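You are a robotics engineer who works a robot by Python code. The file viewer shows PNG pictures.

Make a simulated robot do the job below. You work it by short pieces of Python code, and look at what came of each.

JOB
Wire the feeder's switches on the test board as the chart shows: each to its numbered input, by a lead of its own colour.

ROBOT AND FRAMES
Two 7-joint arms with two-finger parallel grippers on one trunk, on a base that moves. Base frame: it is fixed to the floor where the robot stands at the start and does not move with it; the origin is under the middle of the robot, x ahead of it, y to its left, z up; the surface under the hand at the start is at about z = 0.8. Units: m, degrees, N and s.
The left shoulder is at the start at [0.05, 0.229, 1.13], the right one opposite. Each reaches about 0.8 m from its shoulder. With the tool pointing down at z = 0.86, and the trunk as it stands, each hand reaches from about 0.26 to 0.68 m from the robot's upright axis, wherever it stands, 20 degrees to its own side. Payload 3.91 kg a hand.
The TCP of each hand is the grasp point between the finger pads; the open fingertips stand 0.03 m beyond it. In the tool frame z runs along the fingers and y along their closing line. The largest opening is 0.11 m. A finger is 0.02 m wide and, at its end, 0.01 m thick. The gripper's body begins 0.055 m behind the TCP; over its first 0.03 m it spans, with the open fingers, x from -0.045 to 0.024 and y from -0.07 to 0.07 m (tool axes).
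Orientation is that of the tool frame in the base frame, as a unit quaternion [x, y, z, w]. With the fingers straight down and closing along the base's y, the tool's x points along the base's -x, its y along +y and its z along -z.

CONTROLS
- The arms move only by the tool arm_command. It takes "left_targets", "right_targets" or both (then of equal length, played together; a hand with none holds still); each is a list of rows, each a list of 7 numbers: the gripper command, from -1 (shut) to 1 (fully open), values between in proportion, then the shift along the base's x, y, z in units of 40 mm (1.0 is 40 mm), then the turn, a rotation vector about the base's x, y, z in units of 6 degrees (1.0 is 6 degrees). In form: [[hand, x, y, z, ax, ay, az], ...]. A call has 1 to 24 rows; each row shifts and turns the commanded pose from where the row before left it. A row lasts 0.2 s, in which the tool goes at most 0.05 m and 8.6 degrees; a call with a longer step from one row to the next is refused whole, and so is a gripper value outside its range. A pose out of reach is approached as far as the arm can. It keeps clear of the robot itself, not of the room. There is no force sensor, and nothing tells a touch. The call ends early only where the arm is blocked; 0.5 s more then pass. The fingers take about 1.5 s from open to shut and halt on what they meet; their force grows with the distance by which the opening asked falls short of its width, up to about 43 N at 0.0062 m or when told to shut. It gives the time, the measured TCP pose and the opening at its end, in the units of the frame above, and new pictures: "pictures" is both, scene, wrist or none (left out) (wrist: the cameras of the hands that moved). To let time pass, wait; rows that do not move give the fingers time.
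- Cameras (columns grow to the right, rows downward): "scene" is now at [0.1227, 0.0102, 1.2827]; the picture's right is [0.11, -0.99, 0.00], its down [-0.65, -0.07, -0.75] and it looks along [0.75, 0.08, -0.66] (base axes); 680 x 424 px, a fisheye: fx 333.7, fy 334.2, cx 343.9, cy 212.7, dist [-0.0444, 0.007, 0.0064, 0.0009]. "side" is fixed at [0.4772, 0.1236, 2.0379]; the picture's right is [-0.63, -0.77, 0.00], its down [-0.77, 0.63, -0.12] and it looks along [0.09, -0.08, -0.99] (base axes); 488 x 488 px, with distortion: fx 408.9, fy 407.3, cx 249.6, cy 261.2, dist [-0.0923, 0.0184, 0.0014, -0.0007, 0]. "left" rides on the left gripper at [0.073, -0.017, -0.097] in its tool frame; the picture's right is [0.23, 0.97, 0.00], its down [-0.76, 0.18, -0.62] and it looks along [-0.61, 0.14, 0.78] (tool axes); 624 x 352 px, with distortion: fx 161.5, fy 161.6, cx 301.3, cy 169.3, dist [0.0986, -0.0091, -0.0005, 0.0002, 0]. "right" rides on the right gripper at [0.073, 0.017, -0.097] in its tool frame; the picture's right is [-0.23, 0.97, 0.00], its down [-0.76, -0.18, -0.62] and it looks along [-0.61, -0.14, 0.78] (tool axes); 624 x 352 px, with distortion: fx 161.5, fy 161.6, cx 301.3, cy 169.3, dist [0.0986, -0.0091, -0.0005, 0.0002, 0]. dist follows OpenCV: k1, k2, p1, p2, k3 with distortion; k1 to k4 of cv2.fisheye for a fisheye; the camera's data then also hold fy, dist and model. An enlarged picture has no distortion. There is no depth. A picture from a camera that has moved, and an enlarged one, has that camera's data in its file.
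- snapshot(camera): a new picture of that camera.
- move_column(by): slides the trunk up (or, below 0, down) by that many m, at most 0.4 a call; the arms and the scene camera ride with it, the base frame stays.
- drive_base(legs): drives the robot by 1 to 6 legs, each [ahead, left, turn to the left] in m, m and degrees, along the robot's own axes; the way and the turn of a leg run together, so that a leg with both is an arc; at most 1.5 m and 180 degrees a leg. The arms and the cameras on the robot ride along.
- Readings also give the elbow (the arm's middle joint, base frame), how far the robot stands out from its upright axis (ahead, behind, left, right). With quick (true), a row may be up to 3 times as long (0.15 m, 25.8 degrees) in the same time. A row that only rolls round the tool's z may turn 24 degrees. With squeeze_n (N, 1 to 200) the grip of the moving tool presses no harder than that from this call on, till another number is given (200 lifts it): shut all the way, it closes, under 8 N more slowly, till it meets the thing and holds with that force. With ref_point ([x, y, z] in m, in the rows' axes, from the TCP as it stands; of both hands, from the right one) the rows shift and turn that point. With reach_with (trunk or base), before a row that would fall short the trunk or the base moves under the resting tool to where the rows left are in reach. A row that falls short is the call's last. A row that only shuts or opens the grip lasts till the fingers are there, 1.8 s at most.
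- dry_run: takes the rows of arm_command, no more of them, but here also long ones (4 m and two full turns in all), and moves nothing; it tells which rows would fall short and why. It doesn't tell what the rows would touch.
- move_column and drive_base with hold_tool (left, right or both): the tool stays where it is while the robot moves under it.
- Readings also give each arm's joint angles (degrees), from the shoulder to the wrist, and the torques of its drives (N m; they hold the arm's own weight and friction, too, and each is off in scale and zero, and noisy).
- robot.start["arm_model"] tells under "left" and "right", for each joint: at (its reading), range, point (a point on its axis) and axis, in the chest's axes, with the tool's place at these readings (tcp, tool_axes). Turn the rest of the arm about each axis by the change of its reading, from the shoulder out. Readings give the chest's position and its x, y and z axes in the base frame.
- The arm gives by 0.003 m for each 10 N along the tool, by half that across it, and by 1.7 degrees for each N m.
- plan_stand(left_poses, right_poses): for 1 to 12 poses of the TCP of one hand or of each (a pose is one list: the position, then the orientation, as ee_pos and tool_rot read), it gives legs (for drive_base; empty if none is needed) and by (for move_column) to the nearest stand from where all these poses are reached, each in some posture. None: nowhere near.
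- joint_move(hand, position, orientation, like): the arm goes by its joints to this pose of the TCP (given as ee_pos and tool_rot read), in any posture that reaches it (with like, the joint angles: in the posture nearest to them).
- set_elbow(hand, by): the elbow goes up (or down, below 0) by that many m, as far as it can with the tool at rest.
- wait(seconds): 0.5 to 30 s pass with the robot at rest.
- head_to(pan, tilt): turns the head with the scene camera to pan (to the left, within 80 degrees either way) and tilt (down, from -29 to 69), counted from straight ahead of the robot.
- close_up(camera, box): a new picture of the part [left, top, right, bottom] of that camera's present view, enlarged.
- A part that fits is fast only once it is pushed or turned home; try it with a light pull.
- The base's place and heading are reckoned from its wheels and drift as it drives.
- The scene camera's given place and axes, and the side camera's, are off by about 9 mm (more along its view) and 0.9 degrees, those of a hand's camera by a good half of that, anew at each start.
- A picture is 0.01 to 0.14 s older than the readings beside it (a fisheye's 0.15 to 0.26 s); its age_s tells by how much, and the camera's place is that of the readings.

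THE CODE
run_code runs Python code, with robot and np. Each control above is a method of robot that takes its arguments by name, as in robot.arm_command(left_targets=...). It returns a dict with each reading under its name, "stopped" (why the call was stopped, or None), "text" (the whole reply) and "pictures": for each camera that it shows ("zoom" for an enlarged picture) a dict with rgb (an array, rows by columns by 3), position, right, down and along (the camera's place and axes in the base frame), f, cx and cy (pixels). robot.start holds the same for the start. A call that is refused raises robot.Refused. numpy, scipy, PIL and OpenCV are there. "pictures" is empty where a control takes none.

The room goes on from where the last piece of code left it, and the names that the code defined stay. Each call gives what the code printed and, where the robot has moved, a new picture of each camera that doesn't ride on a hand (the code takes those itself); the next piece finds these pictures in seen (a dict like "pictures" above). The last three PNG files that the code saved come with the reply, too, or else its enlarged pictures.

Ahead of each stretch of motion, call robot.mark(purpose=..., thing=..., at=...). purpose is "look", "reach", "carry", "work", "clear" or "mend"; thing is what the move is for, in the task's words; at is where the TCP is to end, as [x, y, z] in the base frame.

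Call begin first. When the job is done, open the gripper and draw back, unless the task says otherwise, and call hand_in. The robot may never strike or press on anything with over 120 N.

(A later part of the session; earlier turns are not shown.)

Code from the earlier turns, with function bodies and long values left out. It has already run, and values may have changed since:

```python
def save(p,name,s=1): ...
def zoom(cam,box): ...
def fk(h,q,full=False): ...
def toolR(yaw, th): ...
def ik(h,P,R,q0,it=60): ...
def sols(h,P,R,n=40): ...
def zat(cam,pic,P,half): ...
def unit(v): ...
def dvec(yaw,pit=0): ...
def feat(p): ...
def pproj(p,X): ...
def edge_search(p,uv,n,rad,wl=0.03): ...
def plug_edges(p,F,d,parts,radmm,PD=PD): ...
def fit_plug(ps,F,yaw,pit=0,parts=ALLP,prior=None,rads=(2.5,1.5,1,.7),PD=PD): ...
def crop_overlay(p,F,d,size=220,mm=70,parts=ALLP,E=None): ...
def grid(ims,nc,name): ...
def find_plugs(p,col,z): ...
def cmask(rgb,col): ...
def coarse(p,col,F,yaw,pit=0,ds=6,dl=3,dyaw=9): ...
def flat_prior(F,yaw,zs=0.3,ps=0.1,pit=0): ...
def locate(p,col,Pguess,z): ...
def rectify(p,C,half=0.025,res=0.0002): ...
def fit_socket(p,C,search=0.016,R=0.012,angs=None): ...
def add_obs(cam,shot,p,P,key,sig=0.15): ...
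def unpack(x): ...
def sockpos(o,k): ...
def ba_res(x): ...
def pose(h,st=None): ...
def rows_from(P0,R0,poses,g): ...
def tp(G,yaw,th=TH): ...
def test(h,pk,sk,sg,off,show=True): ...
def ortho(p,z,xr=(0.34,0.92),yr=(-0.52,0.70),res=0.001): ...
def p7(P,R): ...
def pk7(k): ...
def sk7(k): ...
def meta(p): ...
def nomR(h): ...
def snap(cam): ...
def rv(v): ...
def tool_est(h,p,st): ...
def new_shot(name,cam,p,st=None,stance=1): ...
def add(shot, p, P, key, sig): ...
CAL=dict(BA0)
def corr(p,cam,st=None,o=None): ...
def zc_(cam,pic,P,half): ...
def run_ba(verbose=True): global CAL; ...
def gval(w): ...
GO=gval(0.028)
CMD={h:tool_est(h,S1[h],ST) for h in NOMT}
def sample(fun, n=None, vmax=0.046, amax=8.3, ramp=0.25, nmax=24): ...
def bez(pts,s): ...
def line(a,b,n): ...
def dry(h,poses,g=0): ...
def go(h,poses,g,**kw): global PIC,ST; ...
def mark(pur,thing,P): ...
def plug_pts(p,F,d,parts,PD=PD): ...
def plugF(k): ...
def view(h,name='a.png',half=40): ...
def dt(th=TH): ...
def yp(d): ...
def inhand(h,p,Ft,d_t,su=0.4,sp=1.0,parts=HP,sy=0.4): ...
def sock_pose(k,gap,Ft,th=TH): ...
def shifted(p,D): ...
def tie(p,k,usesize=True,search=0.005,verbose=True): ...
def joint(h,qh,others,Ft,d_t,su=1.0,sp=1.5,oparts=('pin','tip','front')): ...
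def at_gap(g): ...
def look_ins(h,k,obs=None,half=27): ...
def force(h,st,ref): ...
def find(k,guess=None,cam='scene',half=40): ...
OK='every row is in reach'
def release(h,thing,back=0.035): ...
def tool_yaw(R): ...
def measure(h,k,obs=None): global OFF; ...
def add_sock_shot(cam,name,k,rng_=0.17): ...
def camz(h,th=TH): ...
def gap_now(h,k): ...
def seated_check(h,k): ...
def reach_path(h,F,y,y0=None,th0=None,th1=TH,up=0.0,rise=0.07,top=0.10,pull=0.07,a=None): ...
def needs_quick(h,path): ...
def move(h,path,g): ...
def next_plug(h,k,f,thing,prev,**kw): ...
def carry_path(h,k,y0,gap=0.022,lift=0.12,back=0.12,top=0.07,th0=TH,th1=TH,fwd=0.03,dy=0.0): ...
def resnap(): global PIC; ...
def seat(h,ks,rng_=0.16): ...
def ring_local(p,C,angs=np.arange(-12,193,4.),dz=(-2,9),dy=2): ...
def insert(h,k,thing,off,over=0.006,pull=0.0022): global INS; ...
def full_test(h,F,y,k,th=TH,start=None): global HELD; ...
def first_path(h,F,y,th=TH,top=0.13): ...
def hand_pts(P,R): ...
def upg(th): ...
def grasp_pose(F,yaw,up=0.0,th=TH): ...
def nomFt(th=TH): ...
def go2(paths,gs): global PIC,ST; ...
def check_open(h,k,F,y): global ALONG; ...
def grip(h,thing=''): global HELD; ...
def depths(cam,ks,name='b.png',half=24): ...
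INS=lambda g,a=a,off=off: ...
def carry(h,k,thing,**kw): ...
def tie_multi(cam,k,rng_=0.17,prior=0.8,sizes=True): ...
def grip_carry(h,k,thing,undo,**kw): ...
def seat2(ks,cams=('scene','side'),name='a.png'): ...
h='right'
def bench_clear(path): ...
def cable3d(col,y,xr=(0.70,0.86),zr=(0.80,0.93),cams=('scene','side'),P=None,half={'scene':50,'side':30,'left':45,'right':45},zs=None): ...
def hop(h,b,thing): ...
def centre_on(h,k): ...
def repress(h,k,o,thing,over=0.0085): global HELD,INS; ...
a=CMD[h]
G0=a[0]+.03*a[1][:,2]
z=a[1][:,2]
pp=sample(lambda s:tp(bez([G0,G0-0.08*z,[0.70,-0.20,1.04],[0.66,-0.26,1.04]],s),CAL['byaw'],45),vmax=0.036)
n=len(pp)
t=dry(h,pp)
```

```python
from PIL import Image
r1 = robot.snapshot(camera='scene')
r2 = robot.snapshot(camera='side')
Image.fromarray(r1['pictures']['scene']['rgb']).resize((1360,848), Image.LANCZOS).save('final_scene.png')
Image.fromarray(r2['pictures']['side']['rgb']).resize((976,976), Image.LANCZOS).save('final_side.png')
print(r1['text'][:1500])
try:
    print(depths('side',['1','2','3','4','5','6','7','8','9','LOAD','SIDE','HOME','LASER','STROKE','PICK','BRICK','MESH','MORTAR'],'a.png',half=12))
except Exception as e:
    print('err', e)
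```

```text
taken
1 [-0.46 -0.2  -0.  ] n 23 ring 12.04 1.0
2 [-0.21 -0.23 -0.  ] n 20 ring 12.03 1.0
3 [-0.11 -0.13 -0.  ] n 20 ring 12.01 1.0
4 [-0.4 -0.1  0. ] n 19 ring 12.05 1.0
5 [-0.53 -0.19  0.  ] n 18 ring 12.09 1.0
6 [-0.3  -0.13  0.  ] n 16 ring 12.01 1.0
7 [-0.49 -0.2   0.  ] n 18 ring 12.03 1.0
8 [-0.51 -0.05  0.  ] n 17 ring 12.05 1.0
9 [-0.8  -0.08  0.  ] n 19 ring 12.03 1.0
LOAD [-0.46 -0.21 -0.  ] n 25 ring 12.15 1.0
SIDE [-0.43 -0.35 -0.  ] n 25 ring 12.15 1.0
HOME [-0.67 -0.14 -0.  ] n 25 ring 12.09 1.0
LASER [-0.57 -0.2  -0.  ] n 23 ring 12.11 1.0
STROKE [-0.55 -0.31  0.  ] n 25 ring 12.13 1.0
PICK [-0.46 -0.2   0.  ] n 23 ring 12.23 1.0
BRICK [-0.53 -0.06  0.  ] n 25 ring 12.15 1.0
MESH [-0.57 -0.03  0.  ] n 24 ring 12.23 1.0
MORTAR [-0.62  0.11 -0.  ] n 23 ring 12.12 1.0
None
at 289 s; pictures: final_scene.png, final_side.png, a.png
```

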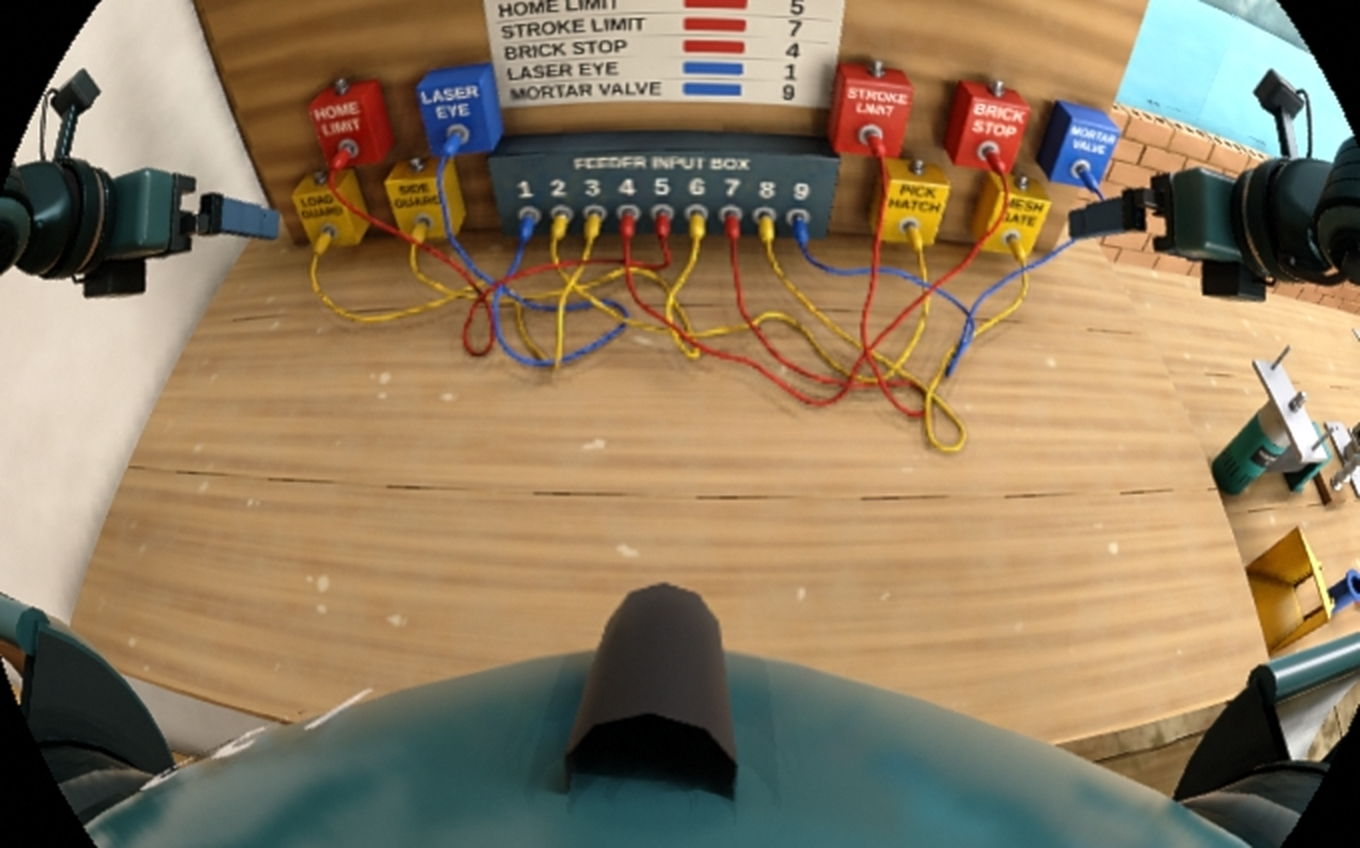

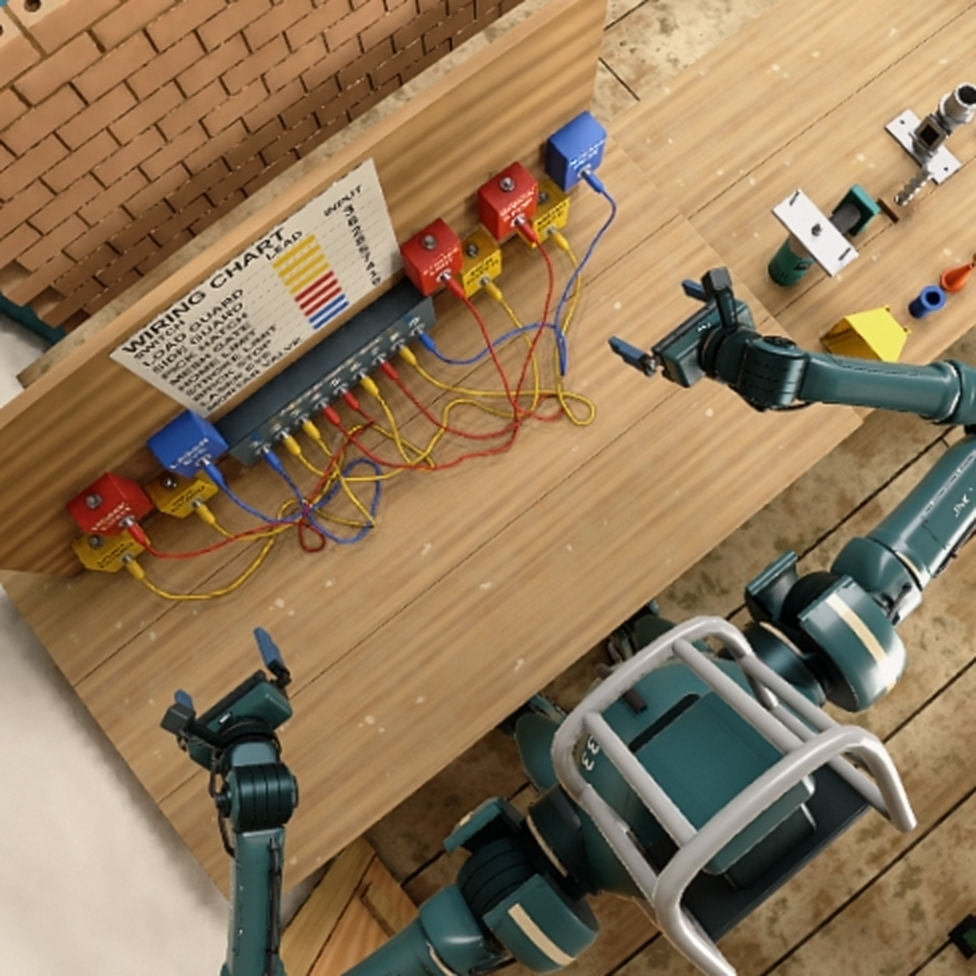

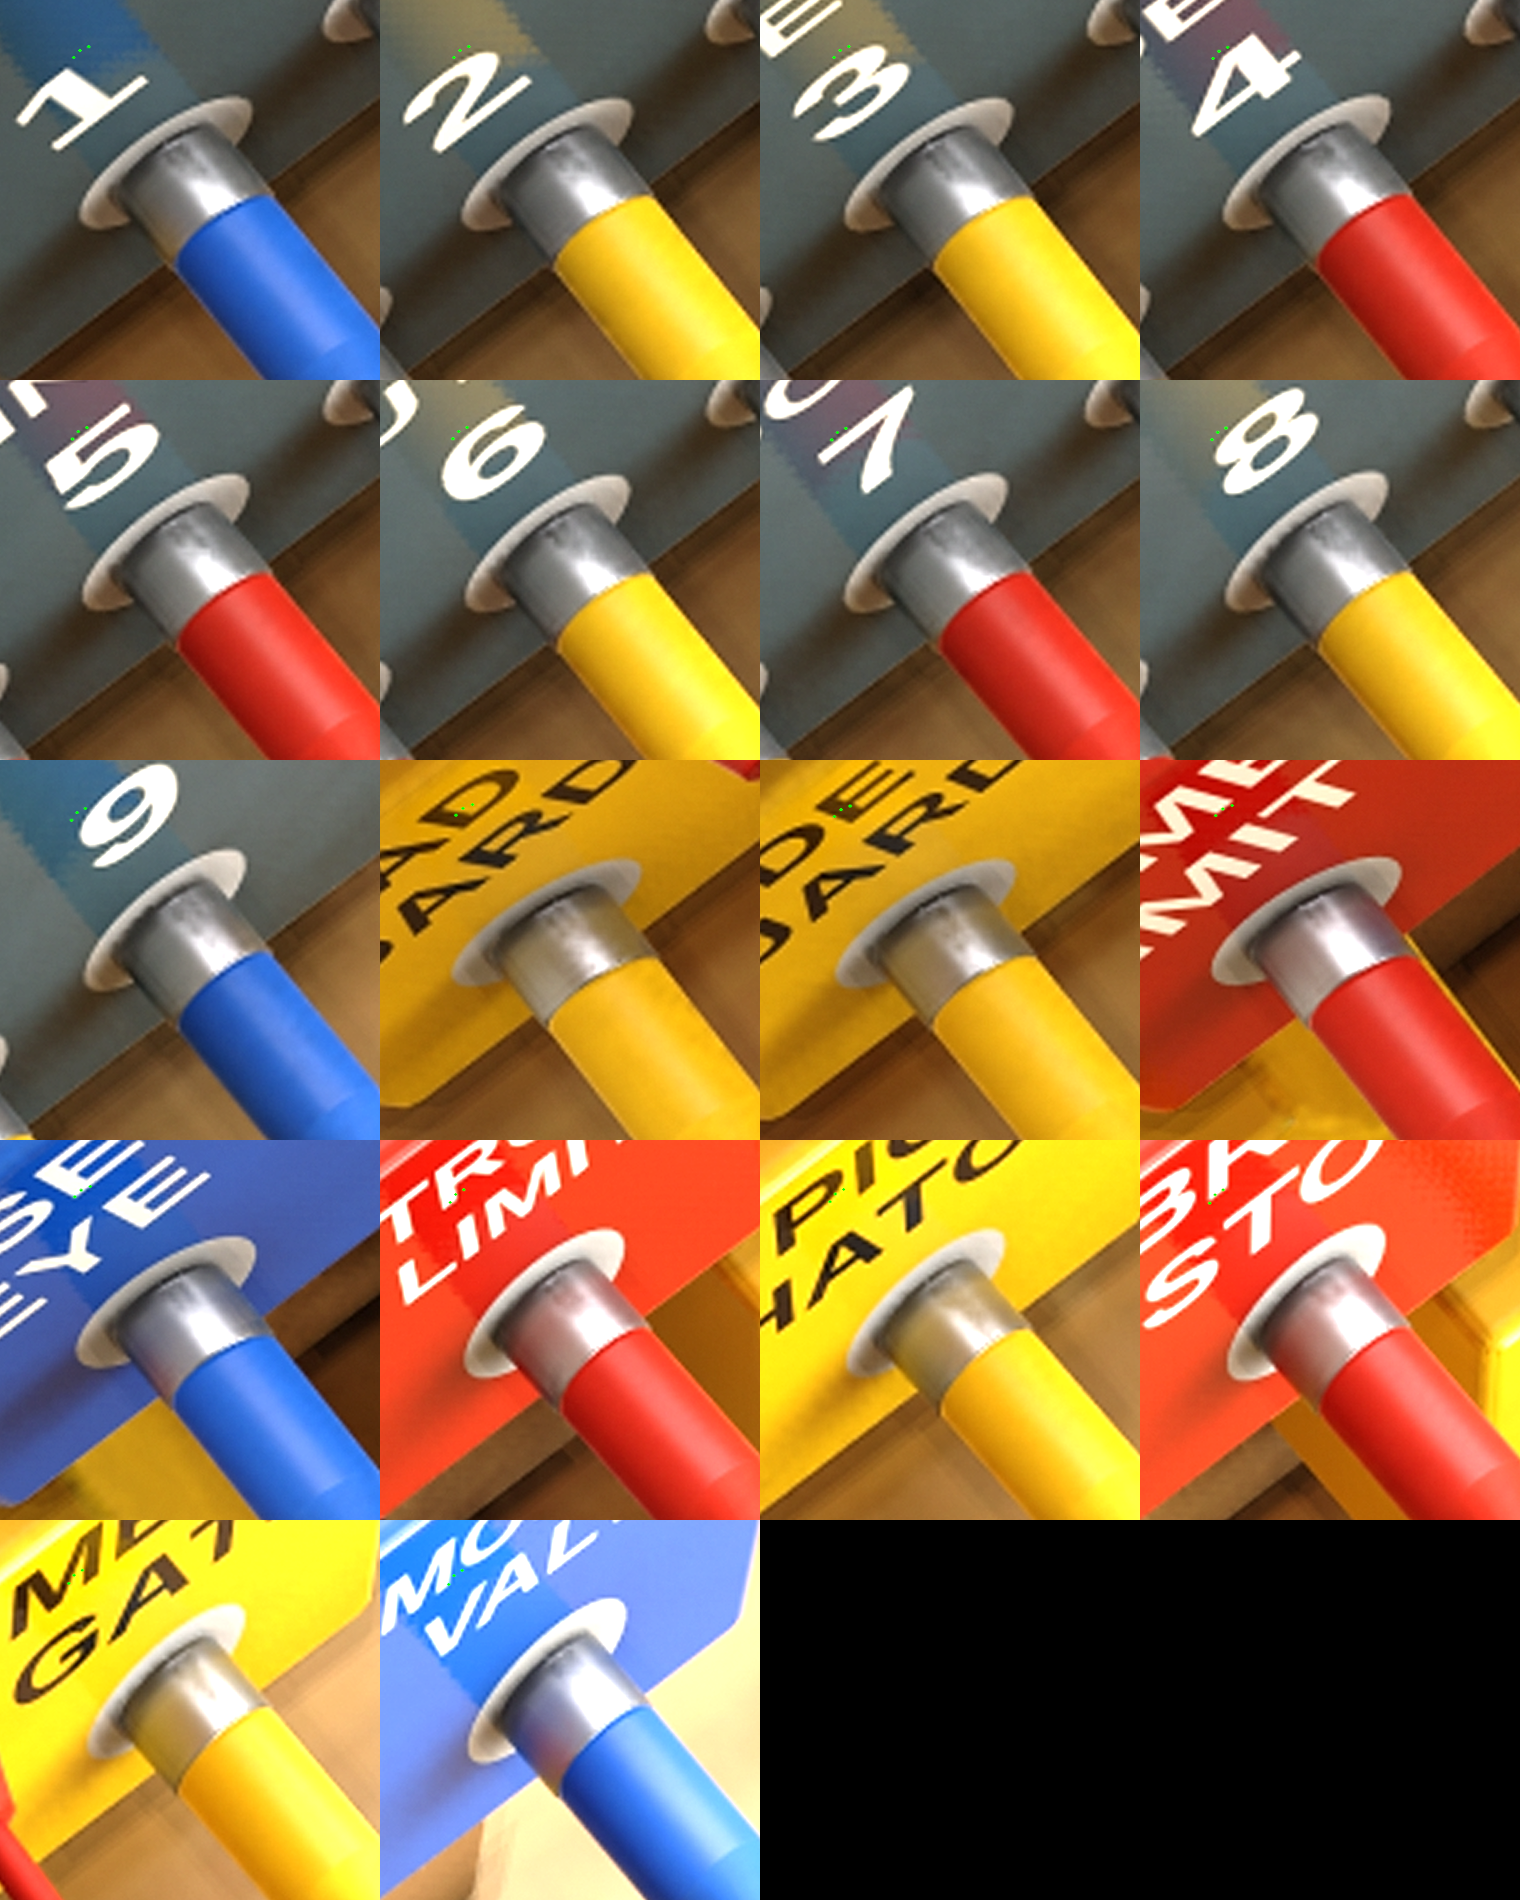

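Request:
hand_in()

```text
Handed in.
```

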